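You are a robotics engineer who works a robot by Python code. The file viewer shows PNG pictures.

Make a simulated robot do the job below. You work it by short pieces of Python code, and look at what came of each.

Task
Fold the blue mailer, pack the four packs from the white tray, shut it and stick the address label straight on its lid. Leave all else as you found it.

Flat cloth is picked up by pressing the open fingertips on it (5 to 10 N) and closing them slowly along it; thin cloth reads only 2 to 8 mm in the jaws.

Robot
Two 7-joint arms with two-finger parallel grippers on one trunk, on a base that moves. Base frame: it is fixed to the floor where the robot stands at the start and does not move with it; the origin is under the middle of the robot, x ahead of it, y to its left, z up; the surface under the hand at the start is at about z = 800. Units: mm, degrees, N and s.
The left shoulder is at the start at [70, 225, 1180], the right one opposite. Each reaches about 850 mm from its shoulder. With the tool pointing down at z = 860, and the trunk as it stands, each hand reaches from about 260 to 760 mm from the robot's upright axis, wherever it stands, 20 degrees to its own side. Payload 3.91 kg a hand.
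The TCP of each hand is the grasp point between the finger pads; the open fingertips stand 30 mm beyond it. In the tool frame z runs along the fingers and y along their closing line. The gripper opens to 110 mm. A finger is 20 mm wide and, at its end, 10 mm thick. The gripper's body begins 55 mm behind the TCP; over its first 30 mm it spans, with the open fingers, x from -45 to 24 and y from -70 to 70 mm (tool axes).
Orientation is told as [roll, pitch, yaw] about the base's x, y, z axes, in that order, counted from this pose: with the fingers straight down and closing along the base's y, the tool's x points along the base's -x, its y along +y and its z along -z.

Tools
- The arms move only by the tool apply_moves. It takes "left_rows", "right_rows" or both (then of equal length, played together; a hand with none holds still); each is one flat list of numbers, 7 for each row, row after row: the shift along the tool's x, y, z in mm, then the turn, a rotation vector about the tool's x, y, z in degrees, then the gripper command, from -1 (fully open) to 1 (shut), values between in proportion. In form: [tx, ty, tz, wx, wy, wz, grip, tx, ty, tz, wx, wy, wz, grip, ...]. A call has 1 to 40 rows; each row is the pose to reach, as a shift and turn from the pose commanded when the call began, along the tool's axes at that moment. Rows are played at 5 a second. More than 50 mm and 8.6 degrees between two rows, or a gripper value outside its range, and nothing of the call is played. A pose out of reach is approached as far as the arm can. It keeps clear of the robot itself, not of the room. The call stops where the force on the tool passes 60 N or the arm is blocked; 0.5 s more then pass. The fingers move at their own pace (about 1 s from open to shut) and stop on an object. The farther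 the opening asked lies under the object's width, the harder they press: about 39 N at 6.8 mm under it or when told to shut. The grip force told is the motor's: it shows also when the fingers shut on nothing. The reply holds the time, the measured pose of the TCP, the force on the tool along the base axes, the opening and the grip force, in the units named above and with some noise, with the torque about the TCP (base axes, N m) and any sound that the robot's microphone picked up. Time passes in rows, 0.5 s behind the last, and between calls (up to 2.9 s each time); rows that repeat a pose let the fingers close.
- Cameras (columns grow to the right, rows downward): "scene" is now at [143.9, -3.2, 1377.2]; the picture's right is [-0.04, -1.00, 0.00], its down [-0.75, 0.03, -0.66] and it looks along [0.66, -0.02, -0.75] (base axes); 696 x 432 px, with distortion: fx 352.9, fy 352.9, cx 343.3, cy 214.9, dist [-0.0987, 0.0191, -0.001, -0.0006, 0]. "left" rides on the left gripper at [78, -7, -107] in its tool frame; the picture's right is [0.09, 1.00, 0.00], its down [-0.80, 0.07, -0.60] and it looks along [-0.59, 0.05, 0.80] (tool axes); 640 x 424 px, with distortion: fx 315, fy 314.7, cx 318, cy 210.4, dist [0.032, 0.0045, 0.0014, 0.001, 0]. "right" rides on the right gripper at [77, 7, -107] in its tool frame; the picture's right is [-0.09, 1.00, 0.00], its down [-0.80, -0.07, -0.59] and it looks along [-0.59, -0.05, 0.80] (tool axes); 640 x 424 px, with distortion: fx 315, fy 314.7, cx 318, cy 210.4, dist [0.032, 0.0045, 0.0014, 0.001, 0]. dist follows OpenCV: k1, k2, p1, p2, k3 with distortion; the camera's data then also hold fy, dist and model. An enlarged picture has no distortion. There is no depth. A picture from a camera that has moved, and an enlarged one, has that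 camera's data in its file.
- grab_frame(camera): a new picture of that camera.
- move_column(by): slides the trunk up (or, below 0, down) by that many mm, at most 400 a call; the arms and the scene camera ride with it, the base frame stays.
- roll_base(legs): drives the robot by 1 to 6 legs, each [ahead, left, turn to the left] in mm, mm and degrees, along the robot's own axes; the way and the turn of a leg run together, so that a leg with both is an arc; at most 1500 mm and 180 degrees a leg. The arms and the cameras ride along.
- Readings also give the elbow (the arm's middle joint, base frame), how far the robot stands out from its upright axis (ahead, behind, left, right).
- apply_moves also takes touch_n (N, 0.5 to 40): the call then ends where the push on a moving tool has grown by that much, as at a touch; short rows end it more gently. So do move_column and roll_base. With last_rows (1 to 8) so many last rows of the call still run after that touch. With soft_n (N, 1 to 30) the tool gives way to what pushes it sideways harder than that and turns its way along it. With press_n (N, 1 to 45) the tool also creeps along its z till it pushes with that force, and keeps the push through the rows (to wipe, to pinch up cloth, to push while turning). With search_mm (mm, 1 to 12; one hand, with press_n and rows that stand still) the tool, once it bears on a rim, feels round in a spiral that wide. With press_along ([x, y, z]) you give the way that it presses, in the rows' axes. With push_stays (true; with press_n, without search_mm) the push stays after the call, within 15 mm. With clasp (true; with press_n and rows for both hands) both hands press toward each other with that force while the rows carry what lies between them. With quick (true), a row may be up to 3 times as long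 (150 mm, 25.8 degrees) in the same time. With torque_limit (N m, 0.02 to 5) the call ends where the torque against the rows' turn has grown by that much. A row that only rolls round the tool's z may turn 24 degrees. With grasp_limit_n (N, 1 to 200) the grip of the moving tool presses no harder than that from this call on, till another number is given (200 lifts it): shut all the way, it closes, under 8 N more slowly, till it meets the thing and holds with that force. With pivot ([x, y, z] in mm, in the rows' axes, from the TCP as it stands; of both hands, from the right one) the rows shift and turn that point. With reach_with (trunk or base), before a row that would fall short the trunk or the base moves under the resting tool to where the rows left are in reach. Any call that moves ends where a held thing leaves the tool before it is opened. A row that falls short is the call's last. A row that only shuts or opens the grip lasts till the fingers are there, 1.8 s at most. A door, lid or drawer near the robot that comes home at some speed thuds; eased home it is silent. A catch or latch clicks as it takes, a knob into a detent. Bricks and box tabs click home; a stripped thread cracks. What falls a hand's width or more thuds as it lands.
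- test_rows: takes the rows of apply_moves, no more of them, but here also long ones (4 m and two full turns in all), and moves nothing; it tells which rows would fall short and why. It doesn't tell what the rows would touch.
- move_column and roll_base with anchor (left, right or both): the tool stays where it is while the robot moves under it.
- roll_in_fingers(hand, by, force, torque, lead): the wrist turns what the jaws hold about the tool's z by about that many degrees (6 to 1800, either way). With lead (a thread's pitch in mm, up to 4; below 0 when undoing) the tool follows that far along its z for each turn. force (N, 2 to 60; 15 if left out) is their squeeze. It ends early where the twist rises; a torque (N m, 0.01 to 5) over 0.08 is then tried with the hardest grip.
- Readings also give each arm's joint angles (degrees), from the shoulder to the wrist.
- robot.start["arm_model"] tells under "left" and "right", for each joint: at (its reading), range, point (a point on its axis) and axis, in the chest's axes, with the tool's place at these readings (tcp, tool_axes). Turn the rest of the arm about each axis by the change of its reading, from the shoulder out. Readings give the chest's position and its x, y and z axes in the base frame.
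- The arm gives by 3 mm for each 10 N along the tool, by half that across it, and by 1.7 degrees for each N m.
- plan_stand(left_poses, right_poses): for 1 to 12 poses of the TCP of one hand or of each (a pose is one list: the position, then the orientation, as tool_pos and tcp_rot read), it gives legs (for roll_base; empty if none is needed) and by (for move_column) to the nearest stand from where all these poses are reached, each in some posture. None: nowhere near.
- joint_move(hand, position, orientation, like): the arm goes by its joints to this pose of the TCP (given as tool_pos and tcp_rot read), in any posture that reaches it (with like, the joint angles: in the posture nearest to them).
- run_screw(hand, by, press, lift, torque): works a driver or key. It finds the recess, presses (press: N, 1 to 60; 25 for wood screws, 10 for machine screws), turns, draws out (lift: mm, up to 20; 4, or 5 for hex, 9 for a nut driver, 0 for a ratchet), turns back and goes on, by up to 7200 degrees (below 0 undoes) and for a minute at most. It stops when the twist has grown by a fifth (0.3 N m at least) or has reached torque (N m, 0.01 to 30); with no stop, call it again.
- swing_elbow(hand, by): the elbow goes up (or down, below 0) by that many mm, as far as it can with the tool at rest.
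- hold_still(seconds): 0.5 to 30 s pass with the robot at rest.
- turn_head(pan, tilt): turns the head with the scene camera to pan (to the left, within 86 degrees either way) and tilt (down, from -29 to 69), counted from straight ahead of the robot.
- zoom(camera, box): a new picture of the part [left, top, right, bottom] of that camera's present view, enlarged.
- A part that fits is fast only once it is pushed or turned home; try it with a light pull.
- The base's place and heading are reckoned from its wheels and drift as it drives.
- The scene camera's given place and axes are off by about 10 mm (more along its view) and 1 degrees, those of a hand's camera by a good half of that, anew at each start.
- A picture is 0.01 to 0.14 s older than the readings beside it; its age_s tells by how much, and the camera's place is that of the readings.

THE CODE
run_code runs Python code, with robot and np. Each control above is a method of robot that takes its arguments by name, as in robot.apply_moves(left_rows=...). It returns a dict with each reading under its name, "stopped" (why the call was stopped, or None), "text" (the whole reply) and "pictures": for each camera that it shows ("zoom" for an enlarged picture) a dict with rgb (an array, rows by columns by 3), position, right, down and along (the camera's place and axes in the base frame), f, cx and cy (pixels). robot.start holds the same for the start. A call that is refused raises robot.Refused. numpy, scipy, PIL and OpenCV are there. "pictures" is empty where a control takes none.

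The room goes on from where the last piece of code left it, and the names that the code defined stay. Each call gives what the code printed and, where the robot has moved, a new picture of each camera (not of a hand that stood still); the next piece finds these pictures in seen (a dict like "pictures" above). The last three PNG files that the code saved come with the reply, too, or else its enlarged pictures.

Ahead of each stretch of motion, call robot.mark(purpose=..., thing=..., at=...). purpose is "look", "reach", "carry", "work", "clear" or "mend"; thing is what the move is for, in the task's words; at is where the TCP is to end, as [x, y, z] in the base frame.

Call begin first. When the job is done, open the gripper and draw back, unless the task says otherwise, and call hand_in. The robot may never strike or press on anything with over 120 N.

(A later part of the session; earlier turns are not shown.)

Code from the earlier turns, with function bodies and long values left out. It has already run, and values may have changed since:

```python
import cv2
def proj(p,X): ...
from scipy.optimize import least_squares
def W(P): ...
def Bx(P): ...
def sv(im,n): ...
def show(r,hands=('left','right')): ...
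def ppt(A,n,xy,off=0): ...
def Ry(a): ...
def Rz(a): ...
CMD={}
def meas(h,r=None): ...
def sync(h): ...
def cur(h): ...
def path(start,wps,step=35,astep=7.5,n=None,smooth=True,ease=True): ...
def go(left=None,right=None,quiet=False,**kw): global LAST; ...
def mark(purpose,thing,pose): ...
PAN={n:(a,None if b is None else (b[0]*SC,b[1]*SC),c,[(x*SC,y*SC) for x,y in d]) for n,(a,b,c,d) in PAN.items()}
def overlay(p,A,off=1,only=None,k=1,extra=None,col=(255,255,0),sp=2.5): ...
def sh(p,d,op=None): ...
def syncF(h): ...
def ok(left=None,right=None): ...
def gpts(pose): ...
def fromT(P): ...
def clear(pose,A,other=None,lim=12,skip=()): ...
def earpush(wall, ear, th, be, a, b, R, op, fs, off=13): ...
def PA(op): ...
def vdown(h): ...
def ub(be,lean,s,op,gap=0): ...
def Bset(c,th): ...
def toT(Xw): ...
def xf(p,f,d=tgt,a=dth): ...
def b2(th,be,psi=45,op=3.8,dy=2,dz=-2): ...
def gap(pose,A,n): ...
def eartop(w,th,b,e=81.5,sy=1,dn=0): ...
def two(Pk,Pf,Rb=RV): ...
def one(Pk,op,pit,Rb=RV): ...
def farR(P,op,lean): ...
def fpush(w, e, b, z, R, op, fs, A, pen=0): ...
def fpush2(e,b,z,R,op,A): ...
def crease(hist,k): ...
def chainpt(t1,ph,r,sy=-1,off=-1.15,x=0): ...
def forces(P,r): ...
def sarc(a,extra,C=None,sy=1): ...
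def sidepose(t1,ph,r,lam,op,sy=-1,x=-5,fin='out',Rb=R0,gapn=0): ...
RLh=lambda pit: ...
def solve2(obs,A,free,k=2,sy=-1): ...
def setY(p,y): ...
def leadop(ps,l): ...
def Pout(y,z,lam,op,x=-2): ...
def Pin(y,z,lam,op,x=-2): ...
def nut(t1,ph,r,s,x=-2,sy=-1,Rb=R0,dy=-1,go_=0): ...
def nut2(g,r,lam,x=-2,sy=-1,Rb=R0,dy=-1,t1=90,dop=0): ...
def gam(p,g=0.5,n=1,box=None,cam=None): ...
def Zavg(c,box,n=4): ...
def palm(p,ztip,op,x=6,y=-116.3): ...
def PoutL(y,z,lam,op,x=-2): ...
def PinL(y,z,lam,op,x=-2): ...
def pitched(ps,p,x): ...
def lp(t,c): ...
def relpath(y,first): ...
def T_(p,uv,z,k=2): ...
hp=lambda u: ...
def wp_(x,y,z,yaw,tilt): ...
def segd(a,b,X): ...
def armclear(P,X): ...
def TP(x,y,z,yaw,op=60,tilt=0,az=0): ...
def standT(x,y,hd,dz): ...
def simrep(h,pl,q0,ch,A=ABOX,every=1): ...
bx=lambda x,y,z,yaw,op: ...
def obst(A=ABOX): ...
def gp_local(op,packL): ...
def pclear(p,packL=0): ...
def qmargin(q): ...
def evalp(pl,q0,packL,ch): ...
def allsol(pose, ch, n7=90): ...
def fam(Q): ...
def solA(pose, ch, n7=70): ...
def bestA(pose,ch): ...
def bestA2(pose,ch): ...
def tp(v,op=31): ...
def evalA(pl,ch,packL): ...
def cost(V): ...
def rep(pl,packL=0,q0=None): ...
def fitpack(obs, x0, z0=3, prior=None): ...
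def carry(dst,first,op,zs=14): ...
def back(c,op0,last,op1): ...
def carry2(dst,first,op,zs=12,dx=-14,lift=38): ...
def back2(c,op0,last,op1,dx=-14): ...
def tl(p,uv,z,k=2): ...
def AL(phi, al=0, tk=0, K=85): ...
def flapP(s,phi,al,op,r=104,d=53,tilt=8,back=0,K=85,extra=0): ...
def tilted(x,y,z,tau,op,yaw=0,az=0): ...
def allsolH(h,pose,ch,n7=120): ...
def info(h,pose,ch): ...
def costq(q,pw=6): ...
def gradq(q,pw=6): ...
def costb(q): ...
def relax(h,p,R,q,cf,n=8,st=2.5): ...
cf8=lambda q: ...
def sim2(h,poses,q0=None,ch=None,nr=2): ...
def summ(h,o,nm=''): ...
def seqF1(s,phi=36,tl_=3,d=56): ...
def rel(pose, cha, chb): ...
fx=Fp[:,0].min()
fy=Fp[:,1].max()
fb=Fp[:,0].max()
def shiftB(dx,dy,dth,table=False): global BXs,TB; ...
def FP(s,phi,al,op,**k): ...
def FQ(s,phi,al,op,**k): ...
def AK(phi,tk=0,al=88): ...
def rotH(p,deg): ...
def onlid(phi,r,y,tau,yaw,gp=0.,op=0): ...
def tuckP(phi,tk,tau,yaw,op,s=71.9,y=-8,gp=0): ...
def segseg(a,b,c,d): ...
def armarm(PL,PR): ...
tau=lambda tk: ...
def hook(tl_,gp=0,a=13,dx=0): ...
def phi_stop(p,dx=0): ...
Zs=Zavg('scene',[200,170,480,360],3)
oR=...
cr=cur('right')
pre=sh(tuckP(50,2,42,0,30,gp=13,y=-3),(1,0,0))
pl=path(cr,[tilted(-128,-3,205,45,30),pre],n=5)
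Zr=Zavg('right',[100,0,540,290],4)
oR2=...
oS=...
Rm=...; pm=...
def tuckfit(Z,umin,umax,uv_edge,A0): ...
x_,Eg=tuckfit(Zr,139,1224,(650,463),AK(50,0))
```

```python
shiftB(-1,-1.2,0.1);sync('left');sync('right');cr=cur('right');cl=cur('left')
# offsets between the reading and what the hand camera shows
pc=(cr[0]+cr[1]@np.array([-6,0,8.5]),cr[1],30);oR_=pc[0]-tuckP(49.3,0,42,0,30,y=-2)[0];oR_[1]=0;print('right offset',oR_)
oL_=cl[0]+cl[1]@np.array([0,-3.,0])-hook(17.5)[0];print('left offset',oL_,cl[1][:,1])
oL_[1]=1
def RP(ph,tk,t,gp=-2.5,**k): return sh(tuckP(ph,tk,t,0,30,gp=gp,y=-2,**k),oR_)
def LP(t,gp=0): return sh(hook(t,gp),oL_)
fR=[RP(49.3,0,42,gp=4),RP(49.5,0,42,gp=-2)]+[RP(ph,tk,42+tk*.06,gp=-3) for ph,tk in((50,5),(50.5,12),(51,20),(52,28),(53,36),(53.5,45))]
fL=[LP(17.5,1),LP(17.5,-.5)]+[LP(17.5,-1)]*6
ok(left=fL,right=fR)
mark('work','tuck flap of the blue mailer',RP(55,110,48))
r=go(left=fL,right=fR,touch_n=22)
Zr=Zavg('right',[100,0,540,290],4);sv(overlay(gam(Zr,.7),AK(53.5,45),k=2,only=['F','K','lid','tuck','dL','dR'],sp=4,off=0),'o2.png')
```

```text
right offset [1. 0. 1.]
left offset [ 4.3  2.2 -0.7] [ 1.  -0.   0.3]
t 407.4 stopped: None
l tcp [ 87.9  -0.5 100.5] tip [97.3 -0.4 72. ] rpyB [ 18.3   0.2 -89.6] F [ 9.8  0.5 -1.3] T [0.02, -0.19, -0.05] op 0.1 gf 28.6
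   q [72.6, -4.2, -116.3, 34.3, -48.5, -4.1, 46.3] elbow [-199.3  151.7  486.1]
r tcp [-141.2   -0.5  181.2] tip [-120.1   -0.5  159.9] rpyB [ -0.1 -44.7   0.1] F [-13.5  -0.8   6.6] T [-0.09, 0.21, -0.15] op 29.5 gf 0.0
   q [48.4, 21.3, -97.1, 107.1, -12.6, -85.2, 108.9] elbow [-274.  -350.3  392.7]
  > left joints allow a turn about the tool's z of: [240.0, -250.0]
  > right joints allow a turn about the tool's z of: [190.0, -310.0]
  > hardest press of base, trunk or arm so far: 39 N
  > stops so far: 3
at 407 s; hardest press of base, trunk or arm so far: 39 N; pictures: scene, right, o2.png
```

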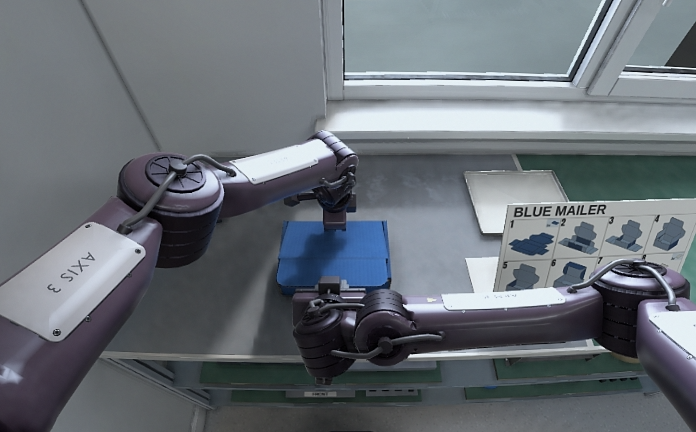

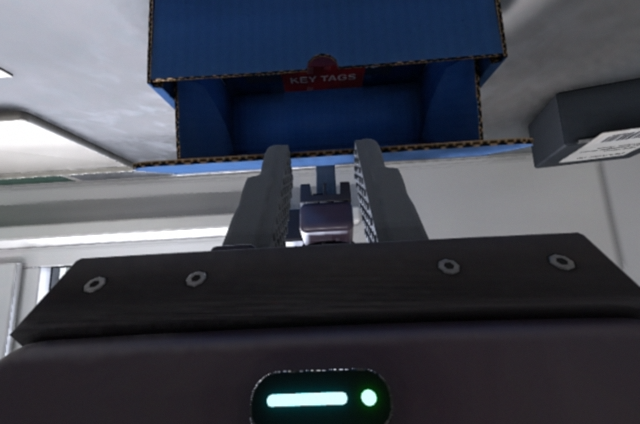

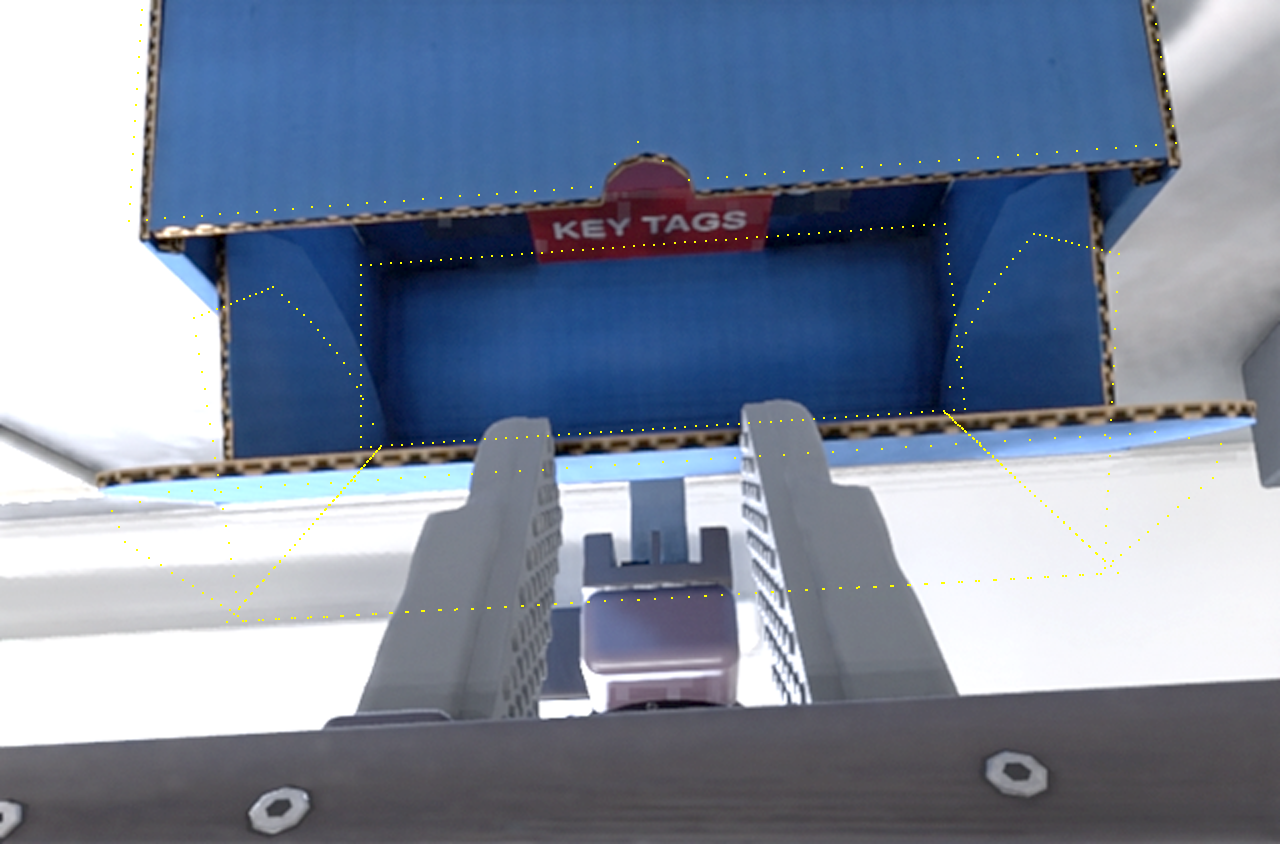

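```python
Zs=Zavg('scene',[200,170,480,360],3);sv(cv2.resize(gam(Zs,.7)['rgb'],None,fx=2,fy=2,interpolation=cv2.INTER_CUBIC),'o1.png')
Zl=Zavg('left',[0,0,640,300],4);sv(overlay(gam(Zl,.7),AK(66,10),k=2,only=['F','K','lid','tuck','sL'],sp=4,off=-1.4),'o3.png')
def fullfit(obs,Z,umin,umax,uv_edge,A0,free):
    poly=np.array(PAN['tuck'][3])
    def P(AA,n,pts,off_=0): return W(np.array([Rz(AA.get('dth',0))@ppt(AA,n,q_,off_) for q_ in pts])+[AA.get('dx',0),AA.get('dy',0),0])
    def f(x):
        AA=dict(A0);AA.update(zip(free,x))
        r=[(proj(p,P(AA,n,[xy]))[0]+.5)*2-.5-np.array(uv) for p,picks in obs for n,xy,uv in picks]
        uv=(proj(Z,P(AA,'tuck',poly))+.5)*2-.5;e=(proj(Z,P(AA,'tuck',[(374.1,-30),(374.1,30)]))+.5)*2-.5
        return np.r_[np.concatenate(r),uv[:,0].min()-umin,uv[:,0].max()-umax,2*(np.interp(uv_edge[0],e[:,0],e[:,1])-uv_edge[1])]
    so=least_squares(f,[A0.get(n,0) for n in free]);print(dict(zip(free,so.x.round(1).tolist())),so.fun.round(0));AA=dict(A0);AA.update(zip(free,so.x));return AA,P(AA,'tuck',[(374.1,-3)],-1.4)[0]
oR=(Zr,[('F',(fx,-fy),(158,234)),('F',(fx,fy),(1163,162)),('F',(-143.9,0),(648,158)),('lid',(302.2,-109.2),(215,499)),('lid',(302.2,109.2),(1128,446))])
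AA,Eg=fullfit([oR],Zr,97,1255,(650,443),AK(66,10),['dx','dy','dth','lid','tuck']);pm,Rm=meas('right');print(Rm.T@(Eg-pm),Bx(Eg))
```

```text
{'dx': 7.5, 'dy': 1.7, 'dth': -0.2, 'lid': 66.2, 'tuck': 9.8} [-4.  2.  3.  3. -1.  3.  3.  0. -1. -0. -2.  2.  0.]
[ 3.6 -0.2 30.4] [-122.4   -0.7  157.1]
at 407 s; hardest press of base, trunk or arm so far: 39 N; pictures: o1.png, o3.png
```

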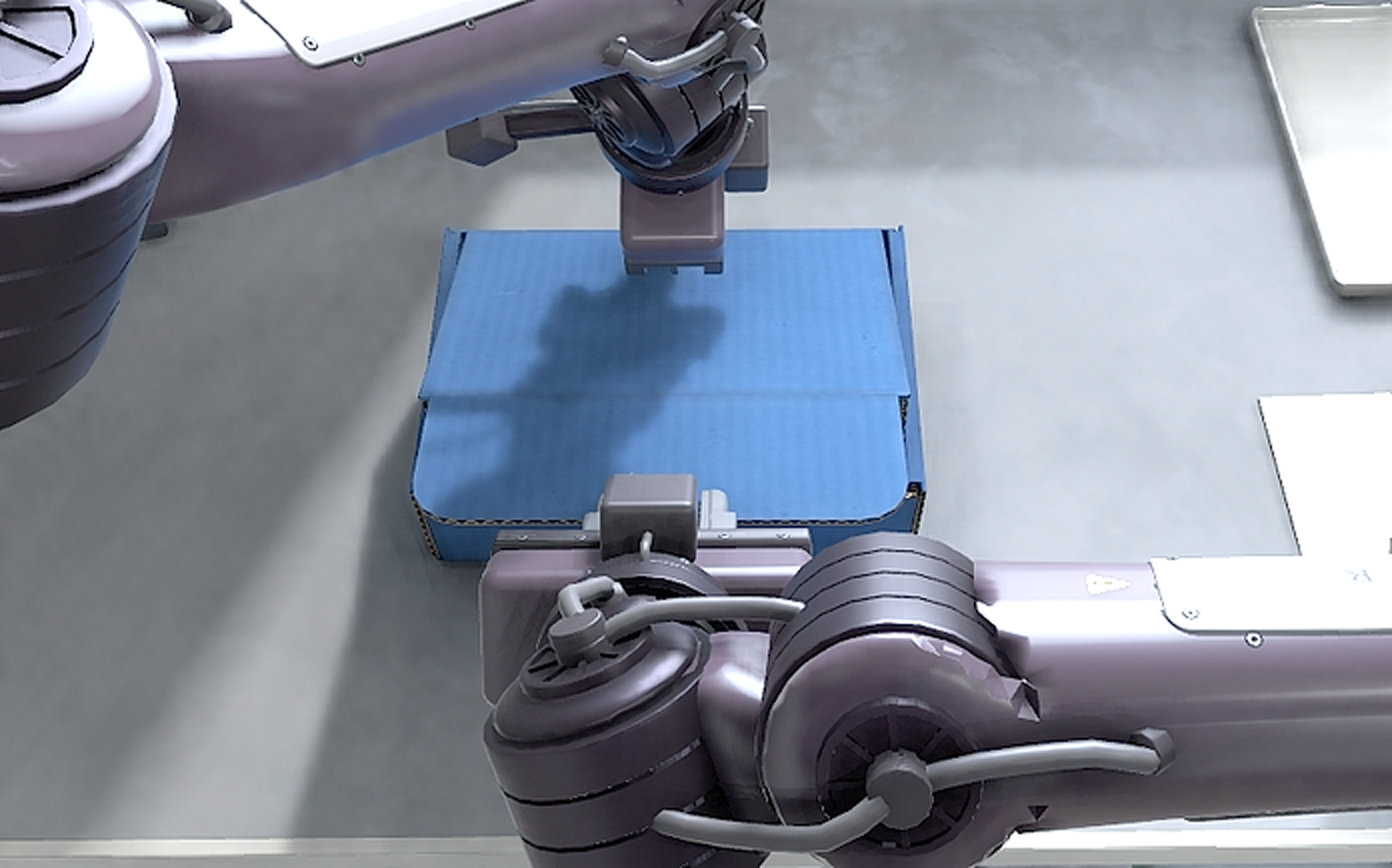

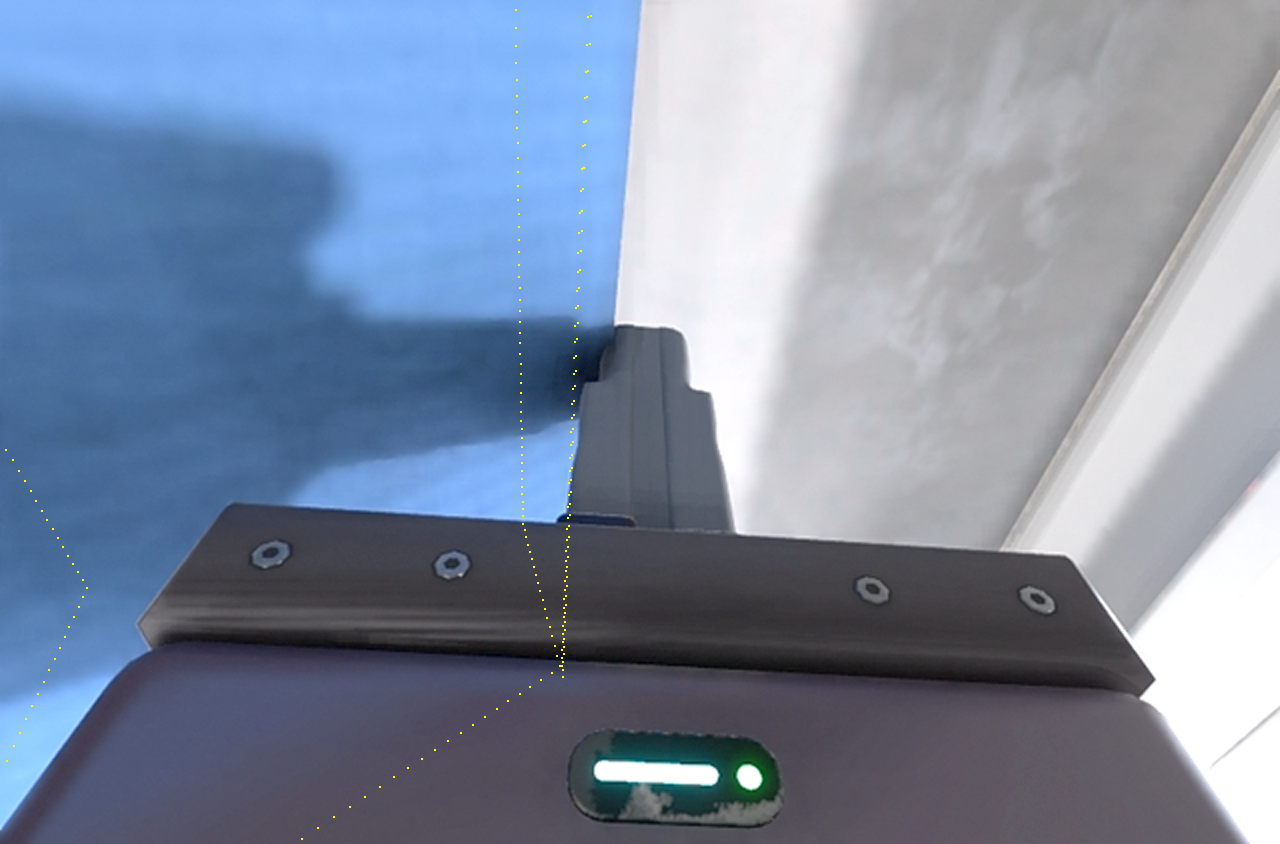

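```python
cL=cur('left');cLw=CMD['left'];shiftB(5.5,1.5,-0.1)
fR=[RP(ph,tk,t,gp=-2) for ph,tk,t in((55.5,42,47),(55,48,49),(54.5,55,51),(54.5,63,52),(54.5,71,52),(54.5,80,52))]
print((cur('right')[0]+30*cur('right')[1][:,2]),[(p[0]+30*p[1][:,2]).round(0).tolist() for p in fR]);ok(right=fR)
r=go(right=fR,touch_n=14);show(r,['left'])
Zr=Zavg('right',[100,0,540,290],4);sv(overlay(gam(Zr,.7),AK(54.5,80),k=2,only=['F','K','lid','tuck','dL','dR'],sp=4,off=0),'o2.png')
```

```text
[-117.5   -3.7  156.5] [[-116.0, -2.0, 154.0], [-114.0, -2.0, 149.0], [-111.0, -2.0, 142.0], [-107.0, -2.0, 133.0], [-102.0, -2.0, 124.0], [-95.0, -2.0, 115.0]]
t 409.8 stopped: None
r tcp [-121.1   -1.4  135.9] tip [-97.5  -1.5 117.4] rpyB [ -0.3 -52.    0.1] F [-3.8 -0.9  0.7] T [0.0, 0.06, -0.04] op 29.5 gf 0.0
   q [59.7, 13.4, -116.9, 96.2, -3.8, -80.9, 119.7] elbow [-240.8 -315.1  426.5]
  > right joints allow a turn about the tool's z of: [180.0, -190.0]
  > hardest press of base, trunk or arm so far: 39 N
  > stops so far: 3
t 409.8 stopped: None
l tcp [ 82.2  -1.6 101. ] tip [91.5 -1.5 72.5] rpyB [ 18.1   0.2 -89.5] F [6.9 1.8 3.3] T [0.05, -0.13, -0.06] op 0.1 gf 28.8
   q [72.8, -3.9, -116.1, 35.1, -48.8, -4.3, 46.6] elbow [-207.2  150.3  485.2]
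  > right joints allow a turn about the tool's z of: [180.0, -190.0]
  > hardest press of base, trunk or arm so far: 39 N
  > stops so far: 3
at 410 s; hardest press of base, trunk or arm so far: 39 N; pictures: scene, right, o2.png
```

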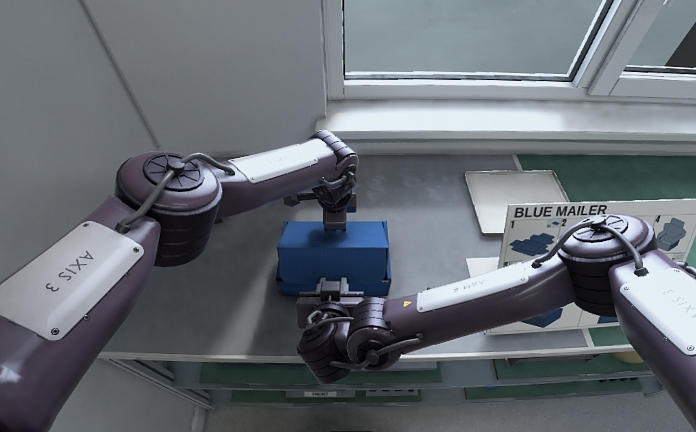

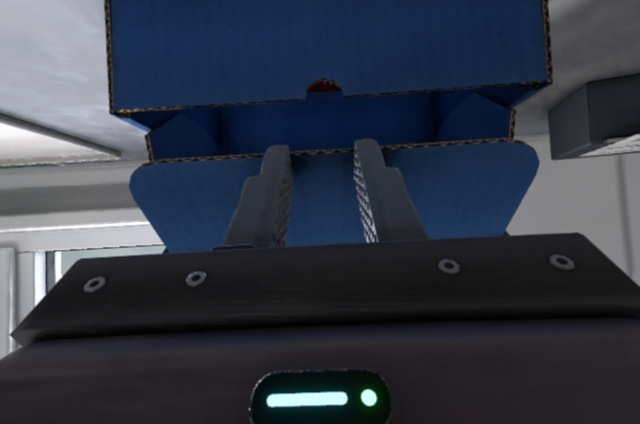

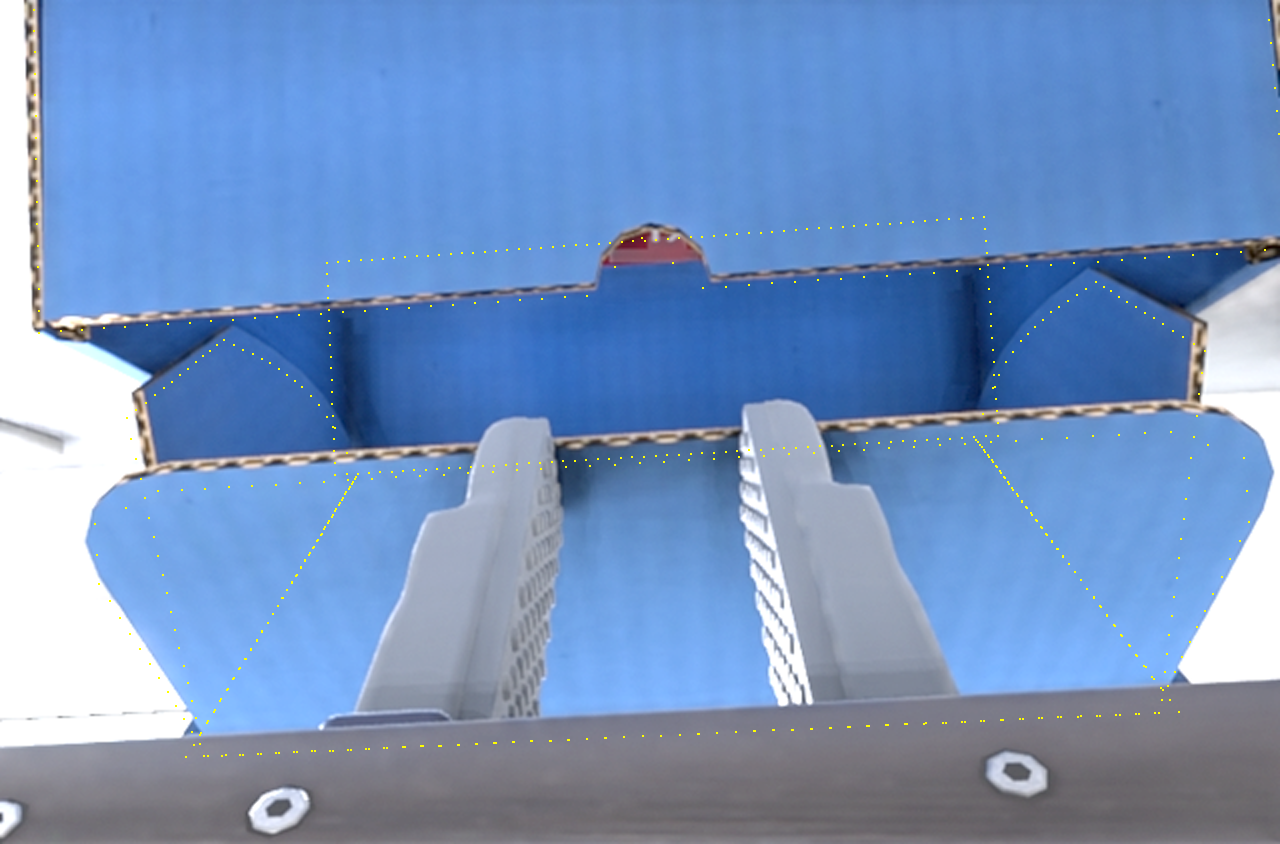

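```python
oR=(Zr,[('F',(fx,-fy),(50,324)),('F',(-143.9,0),(652,227)),('F',(fx,10.9),(709,277)),('F',(fx,-10.9),(597,286)),('dR',(271.4,-177.6),(138,392)),('dL',(271.4,177.6),(1198,321)),('dR',(217.3,-177.6),(232,327)),('dL',(217.3,177.6),(1091,268))])
AA,Eg=fullfit([oR],Zr,86,1274,(650,437),AK(55,82),['dx','dy','dth','lid','tuck','dL','dR','K']);pm,Rm=meas('right');print(Rm.T@(Eg-pm),Bx(Eg))
AA,Eg=fullfit([oR],Zr,86,1274,(650,437),AK(55,82),['dx','dy','dth','lid','tuck','dL','dR']);print(Rm.T@(Eg-pm),Bx(Eg))
Zs=Zavg('scene',[200,170,480,360],3);sv(overlay(gam(Zs,.7),AK(55,82),k=2,only=['F','K','lid','tuck'],sp=6),'o1.png')
Zl=Zavg('left',[0,0,640,300],4);sv(overlay(gam(Zl,.7),AK(55,82),k=2,only=['F','K','lid','tuck','sL'],sp=4,off=-1.4),'o3.png')
```

```text
{'dx': -2.6, 'dy': 2.6, 'dth': 0.5, 'lid': 59.3, 'tuck': 75.1, 'dL': 90.6, 'dR': 87.6, 'K': 87.6} [-8.  4. -1.  3.  4.  4. -2.  3. -2. -0.  0. -0.  3. -0. -1. -1.  3.  3.  0.]
[ 7.   0.2 29.1] [-102.4   -1.3  112.5]
{'dx': -1.9, 'dy': 2.4, 'dth': 0.4, 'lid': 56.3, 'tuck': 77.2, 'dL': 91.5, 'dR': 89.1} [-6.  5. -1.  5.  4.  5. -1.  4. -2.  2.  1.  4.  3. -1. -1. -1.  0.  5. -1.]
[ 7.3  0.3 28.8] [-102.9   -1.3  112.4]
at 410 s; hardest press of base, trunk or arm so far: 39 N; pictures: o1.png, o3.png
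```

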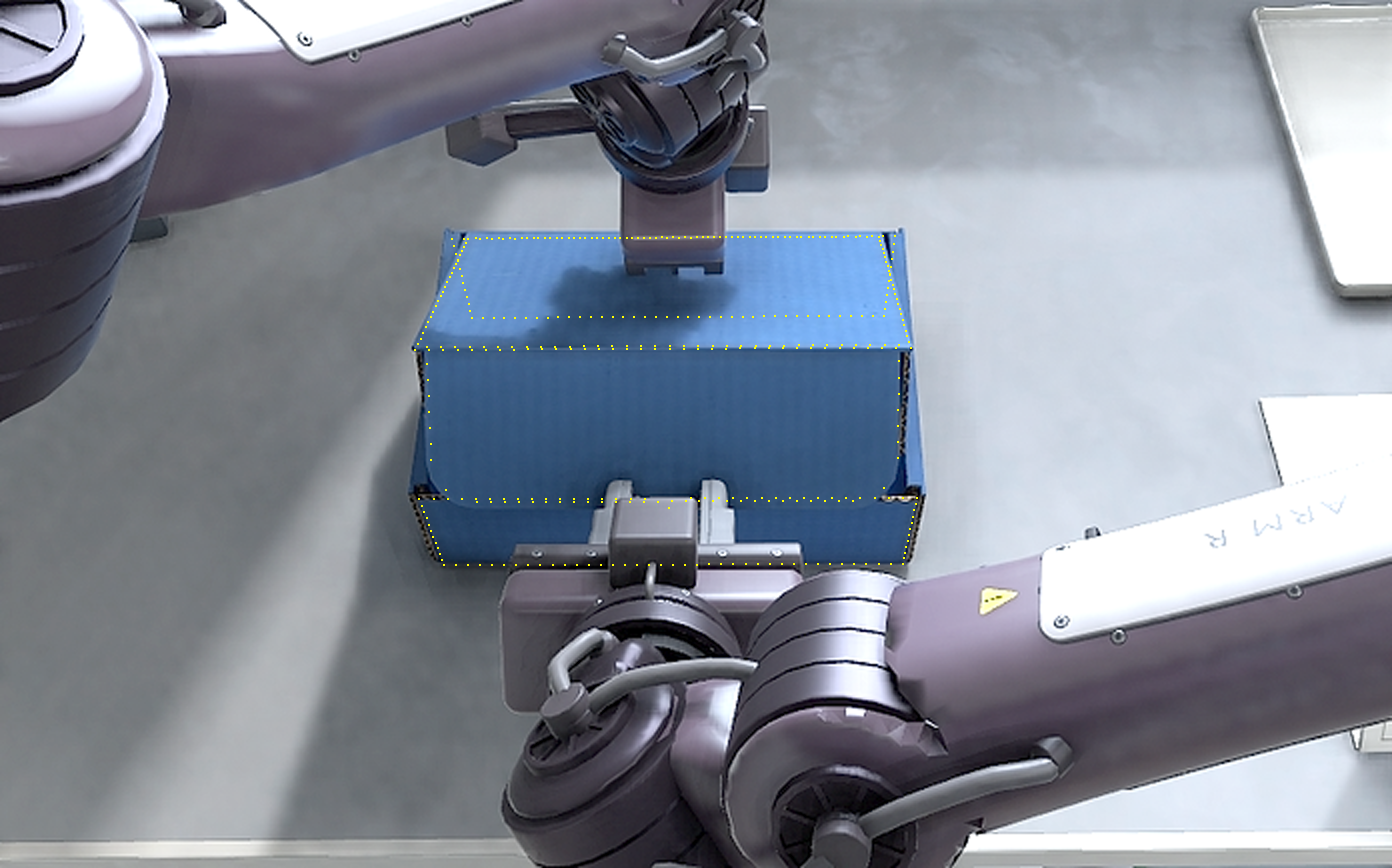

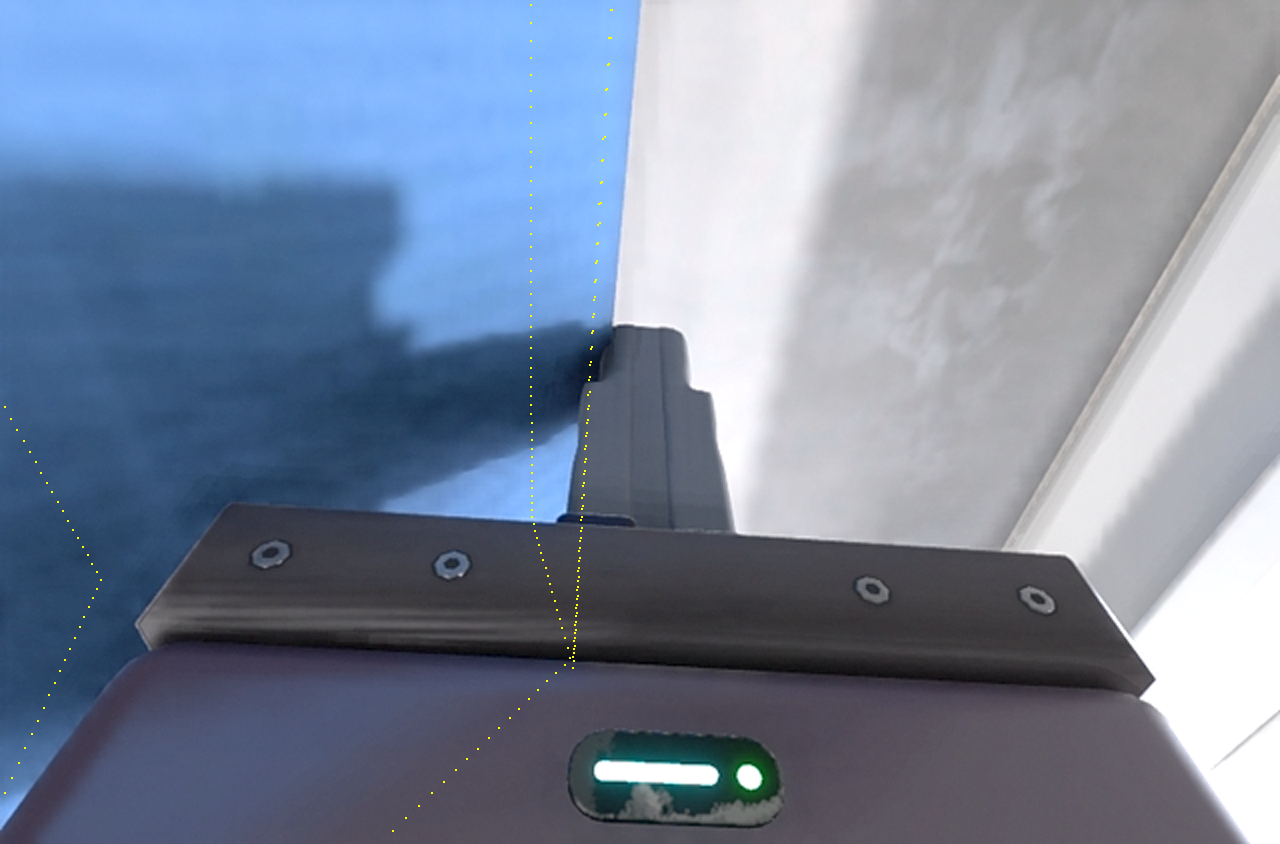

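```python
def rotP(p,piv,deg): Q=Ry(-deg);piv=np.array(piv,float);return (piv+Q@(p[0]-piv),Q@p[1],p[2])
syncF('right');cr=cur('right');cl=cur('left');print(cl[0]+30*cl[1][:,2],cr[0]+30*cr[1][:,2])
Cc=np.array([-48.2,0,160.6]);U=np.array([-91.3,0,125.3]);Hp=(79,0,79)
fR=[sh(cr,Cc+Ry(-a)@(U-Cc)-U) for a in(7,14,21,27.5,33.5)]
fL=[rotP(cl,Hp,a) for a in np.linspace(0,3.5,6)[1:]]
print([(p[0]+30*p[1][:,2]).round(0).tolist() for p in fR],phi_stop(fL[-1]));ok(left=fL,right=fR)
r=go(left=fL,right=fR,touch_n=10)
Zr=Zavg('right',[100,0,540,290],4);sv(overlay(gam(Zr,.7),AK(56.5,108),k=2,only=['F','lid','tuck'],sp=4,off=0),'o2.png')
Zs=Zavg('scene',[200,170,480,360],3);sv(overlay(gam(Zs,.7),AK(56.5,108),k=2,only=['F','lid','tuck'],sp=6),'o1.png')
```

```text
[88.6 -3.3 68.5] [-96.5  -1.4 117. ]
[[-92.0, -1.0, 112.0], [-87.0, -1.0, 108.0], [-81.0, -1.0, 104.0], [-75.0, -1.0, 101.0], [-70.0, -1.0, 99.0]] 56.5
t 411.4 stopped: None
l tcp [ 80.8  -3.9 100.3] tip [91.6 -4.  72.3] rpyB [ 21.2  -0.2 -89.9] F [ 4.6 -0.2  2.6] T [0.02, -0.08, -0.04] op 0.1 gf 29.0
   q [73.5, -0.6, -116.0, 42.1, -46.1, -9.3, 48.4] elbow [-205.8  167.3  488.6]
r tcp [-95.2  -1.7 117.6] tip [-71.5  -1.8  99.2] rpyB [ -0.2 -52.2  -0. ] F [-3.5  0.6  1.5] T [-0.0, -0.02, -0.02] op 29.4 gf 0.1
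   q [60.6, 11.6, -117.8, 90.1, -7.6, -75.9, 124.4] elbow [-235.8 -303.   426.8]
  > left joints allow a turn about the tool's z of: [240.0, -250.0]
  > right joints allow a turn about the tool's z of: [170.0, -160.0]
  > hardest press of base, trunk or arm so far: 39 N
  > stops so far: 3
at 411 s; hardest press of base, trunk or arm so far: 39 N; pictures: scene, right, left, o2.png, o1.png
```

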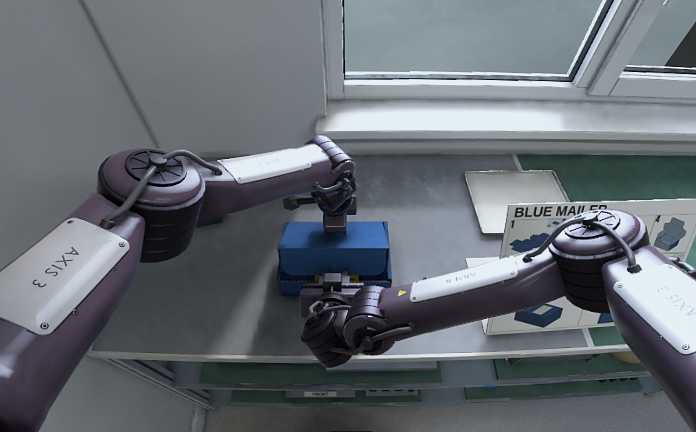

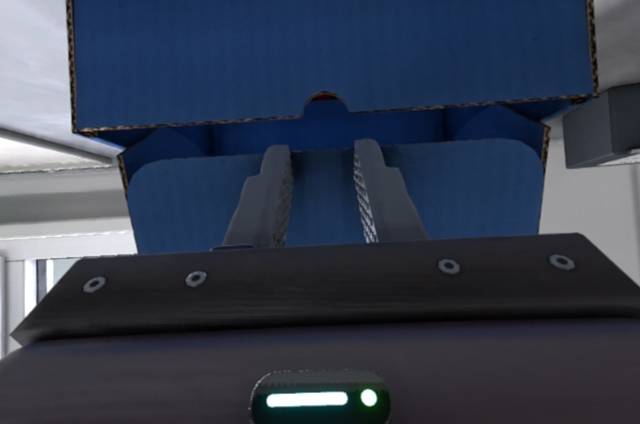

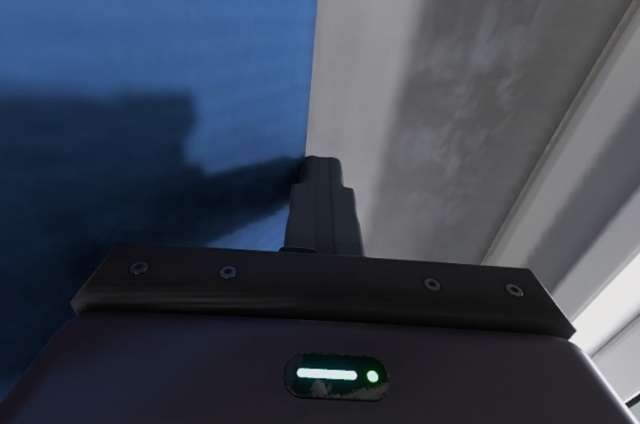

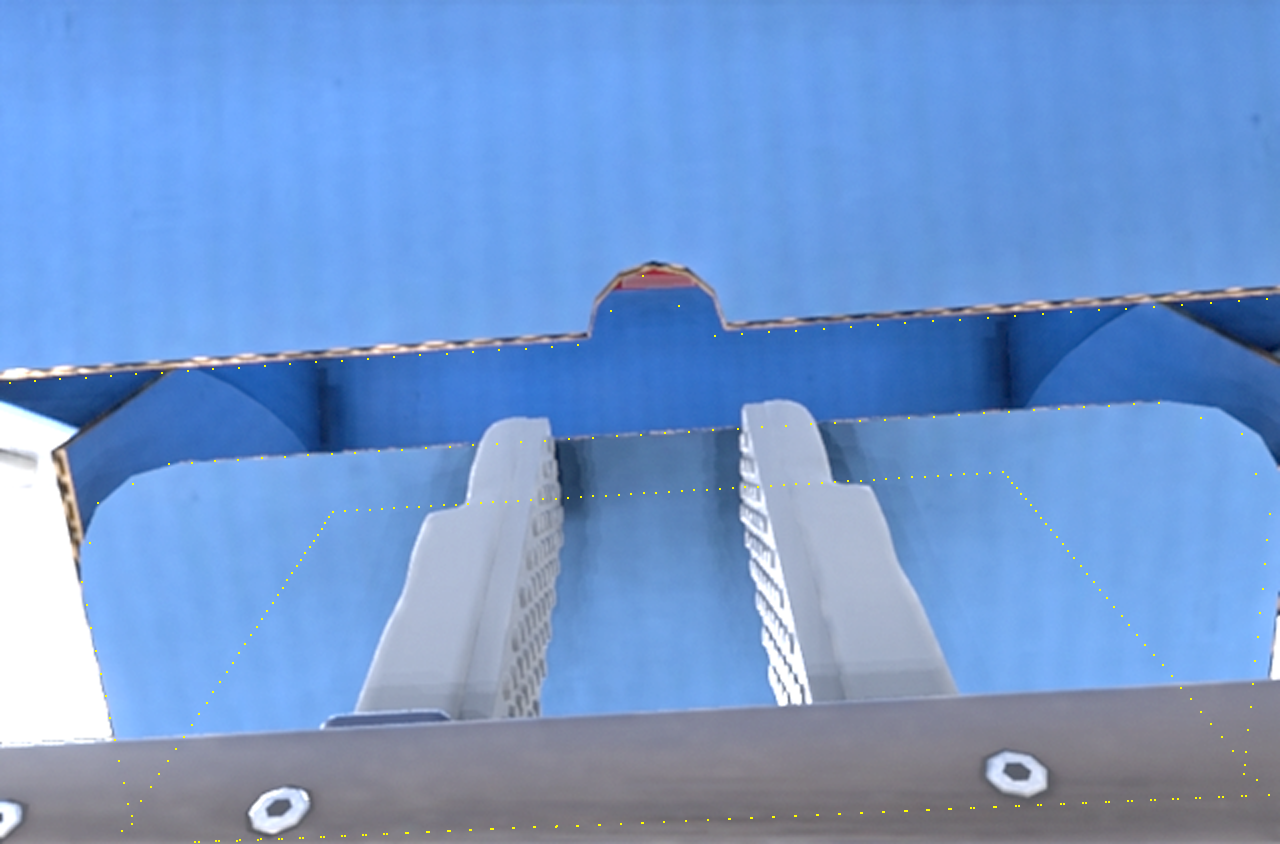

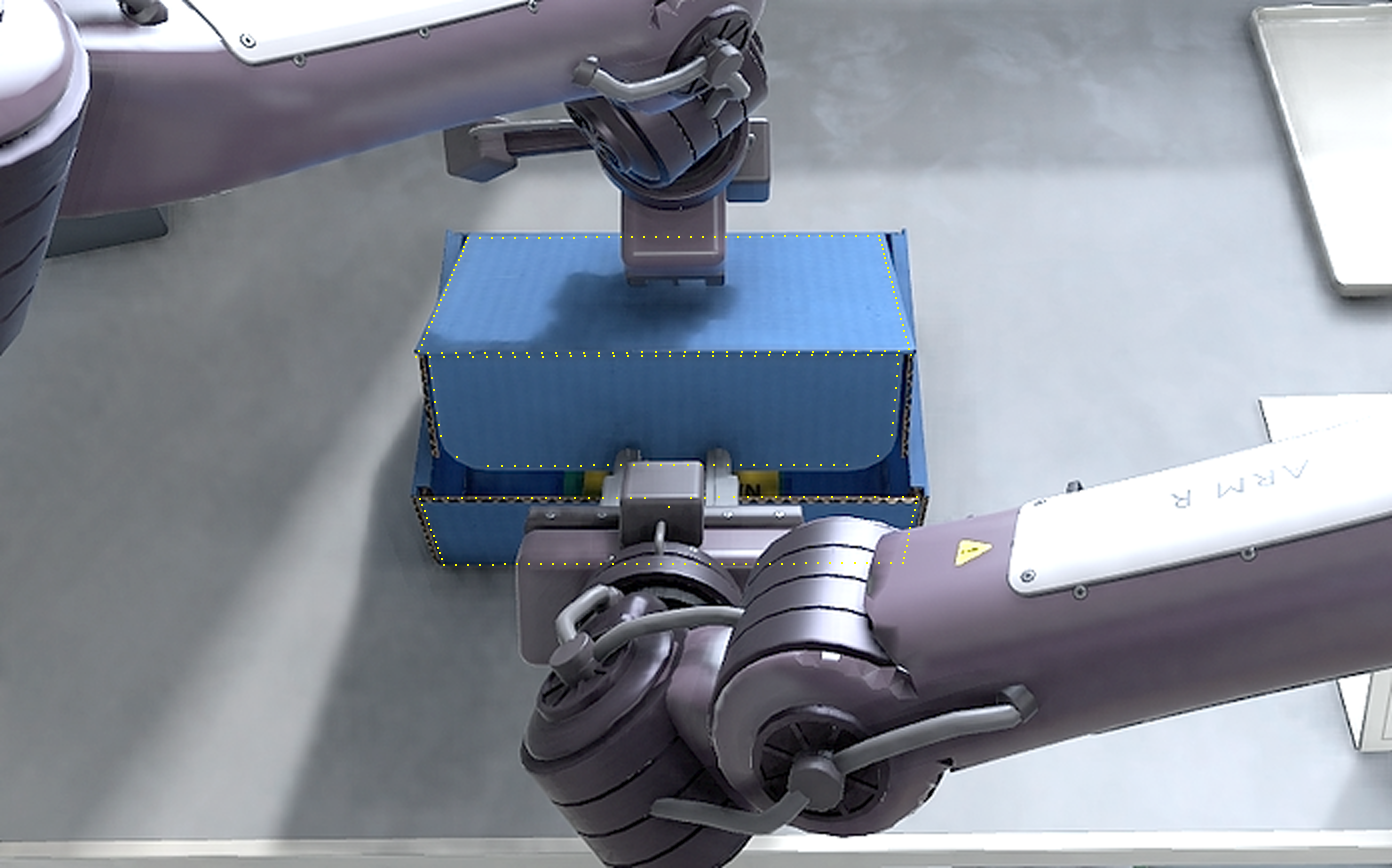

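```python
cr=cur('right');cl=cur('left')
u=np.arange(1,7)/6
fL=[sh(rotP(cl,Hp,12.5*t),(0,0,-1.5*t)) for t in u];fR=[sh(cr,(0,0,-4.5*t)) for t in u]
print(phi_stop(fL[-1]));ok(left=fL,right=fR)
mark('work','lid of the blue mailer',fL[-1])
r=go(left=fL,right=fR,touch_n=16)
Zr=Zavg('right',[100,0,540,290],4);sv(overlay(gam(Zr,.7),AK(66,108),k=2,only=['F','lid','tuck'],sp=4,off=0),'o2.png')
Zs=Zavg('scene',[200,170,480,360],3);sv(overlay(gam(Zs,.7),AK(66,108),k=2,only=['F','lid','tuck'],sp=6),'o1.png')
```

```text
70.5
t 413.1 stopped: None
l tcp [ 75.2  -2.7 100.2] tip [91.5 -2.7 75.1] rpyB [ 33.1  -0.3 -89.7] F [ 6.6 -0.   7.1] T [0.1, 0.53, 0.02] op 0.1 gf 28.5
   q [74.9, 4.7, -121.0, 56.7, -36.1, -24.0, 54.5] elbow [-200.2  194.5  498.4]
r tcp [-95.1  -1.8 111.4] tip [-71.5  -1.8  92.9] rpyB [ -0.1 -51.9   0.1] F [-3.5  0.  -2.5] T [-0.06, 0.15, -0.02] op 30.2 gf 0.1
   q [60.2, 11.2, -118.0, 88.9, -7.3, -75.2, 124.4] elbow [-240.2 -302.8  426.1]
  > left joints allow a turn about the tool's z of: [250.0, -250.0]
  > right joints allow a turn about the tool's z of: [170.0, -160.0]
  > hardest press of base, trunk or arm so far: 39 N
  > stops so far: 3
at 413 s; hardest press of base, trunk or arm so far: 39 N; pictures: scene, right, left, o2.png, o1.png
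```

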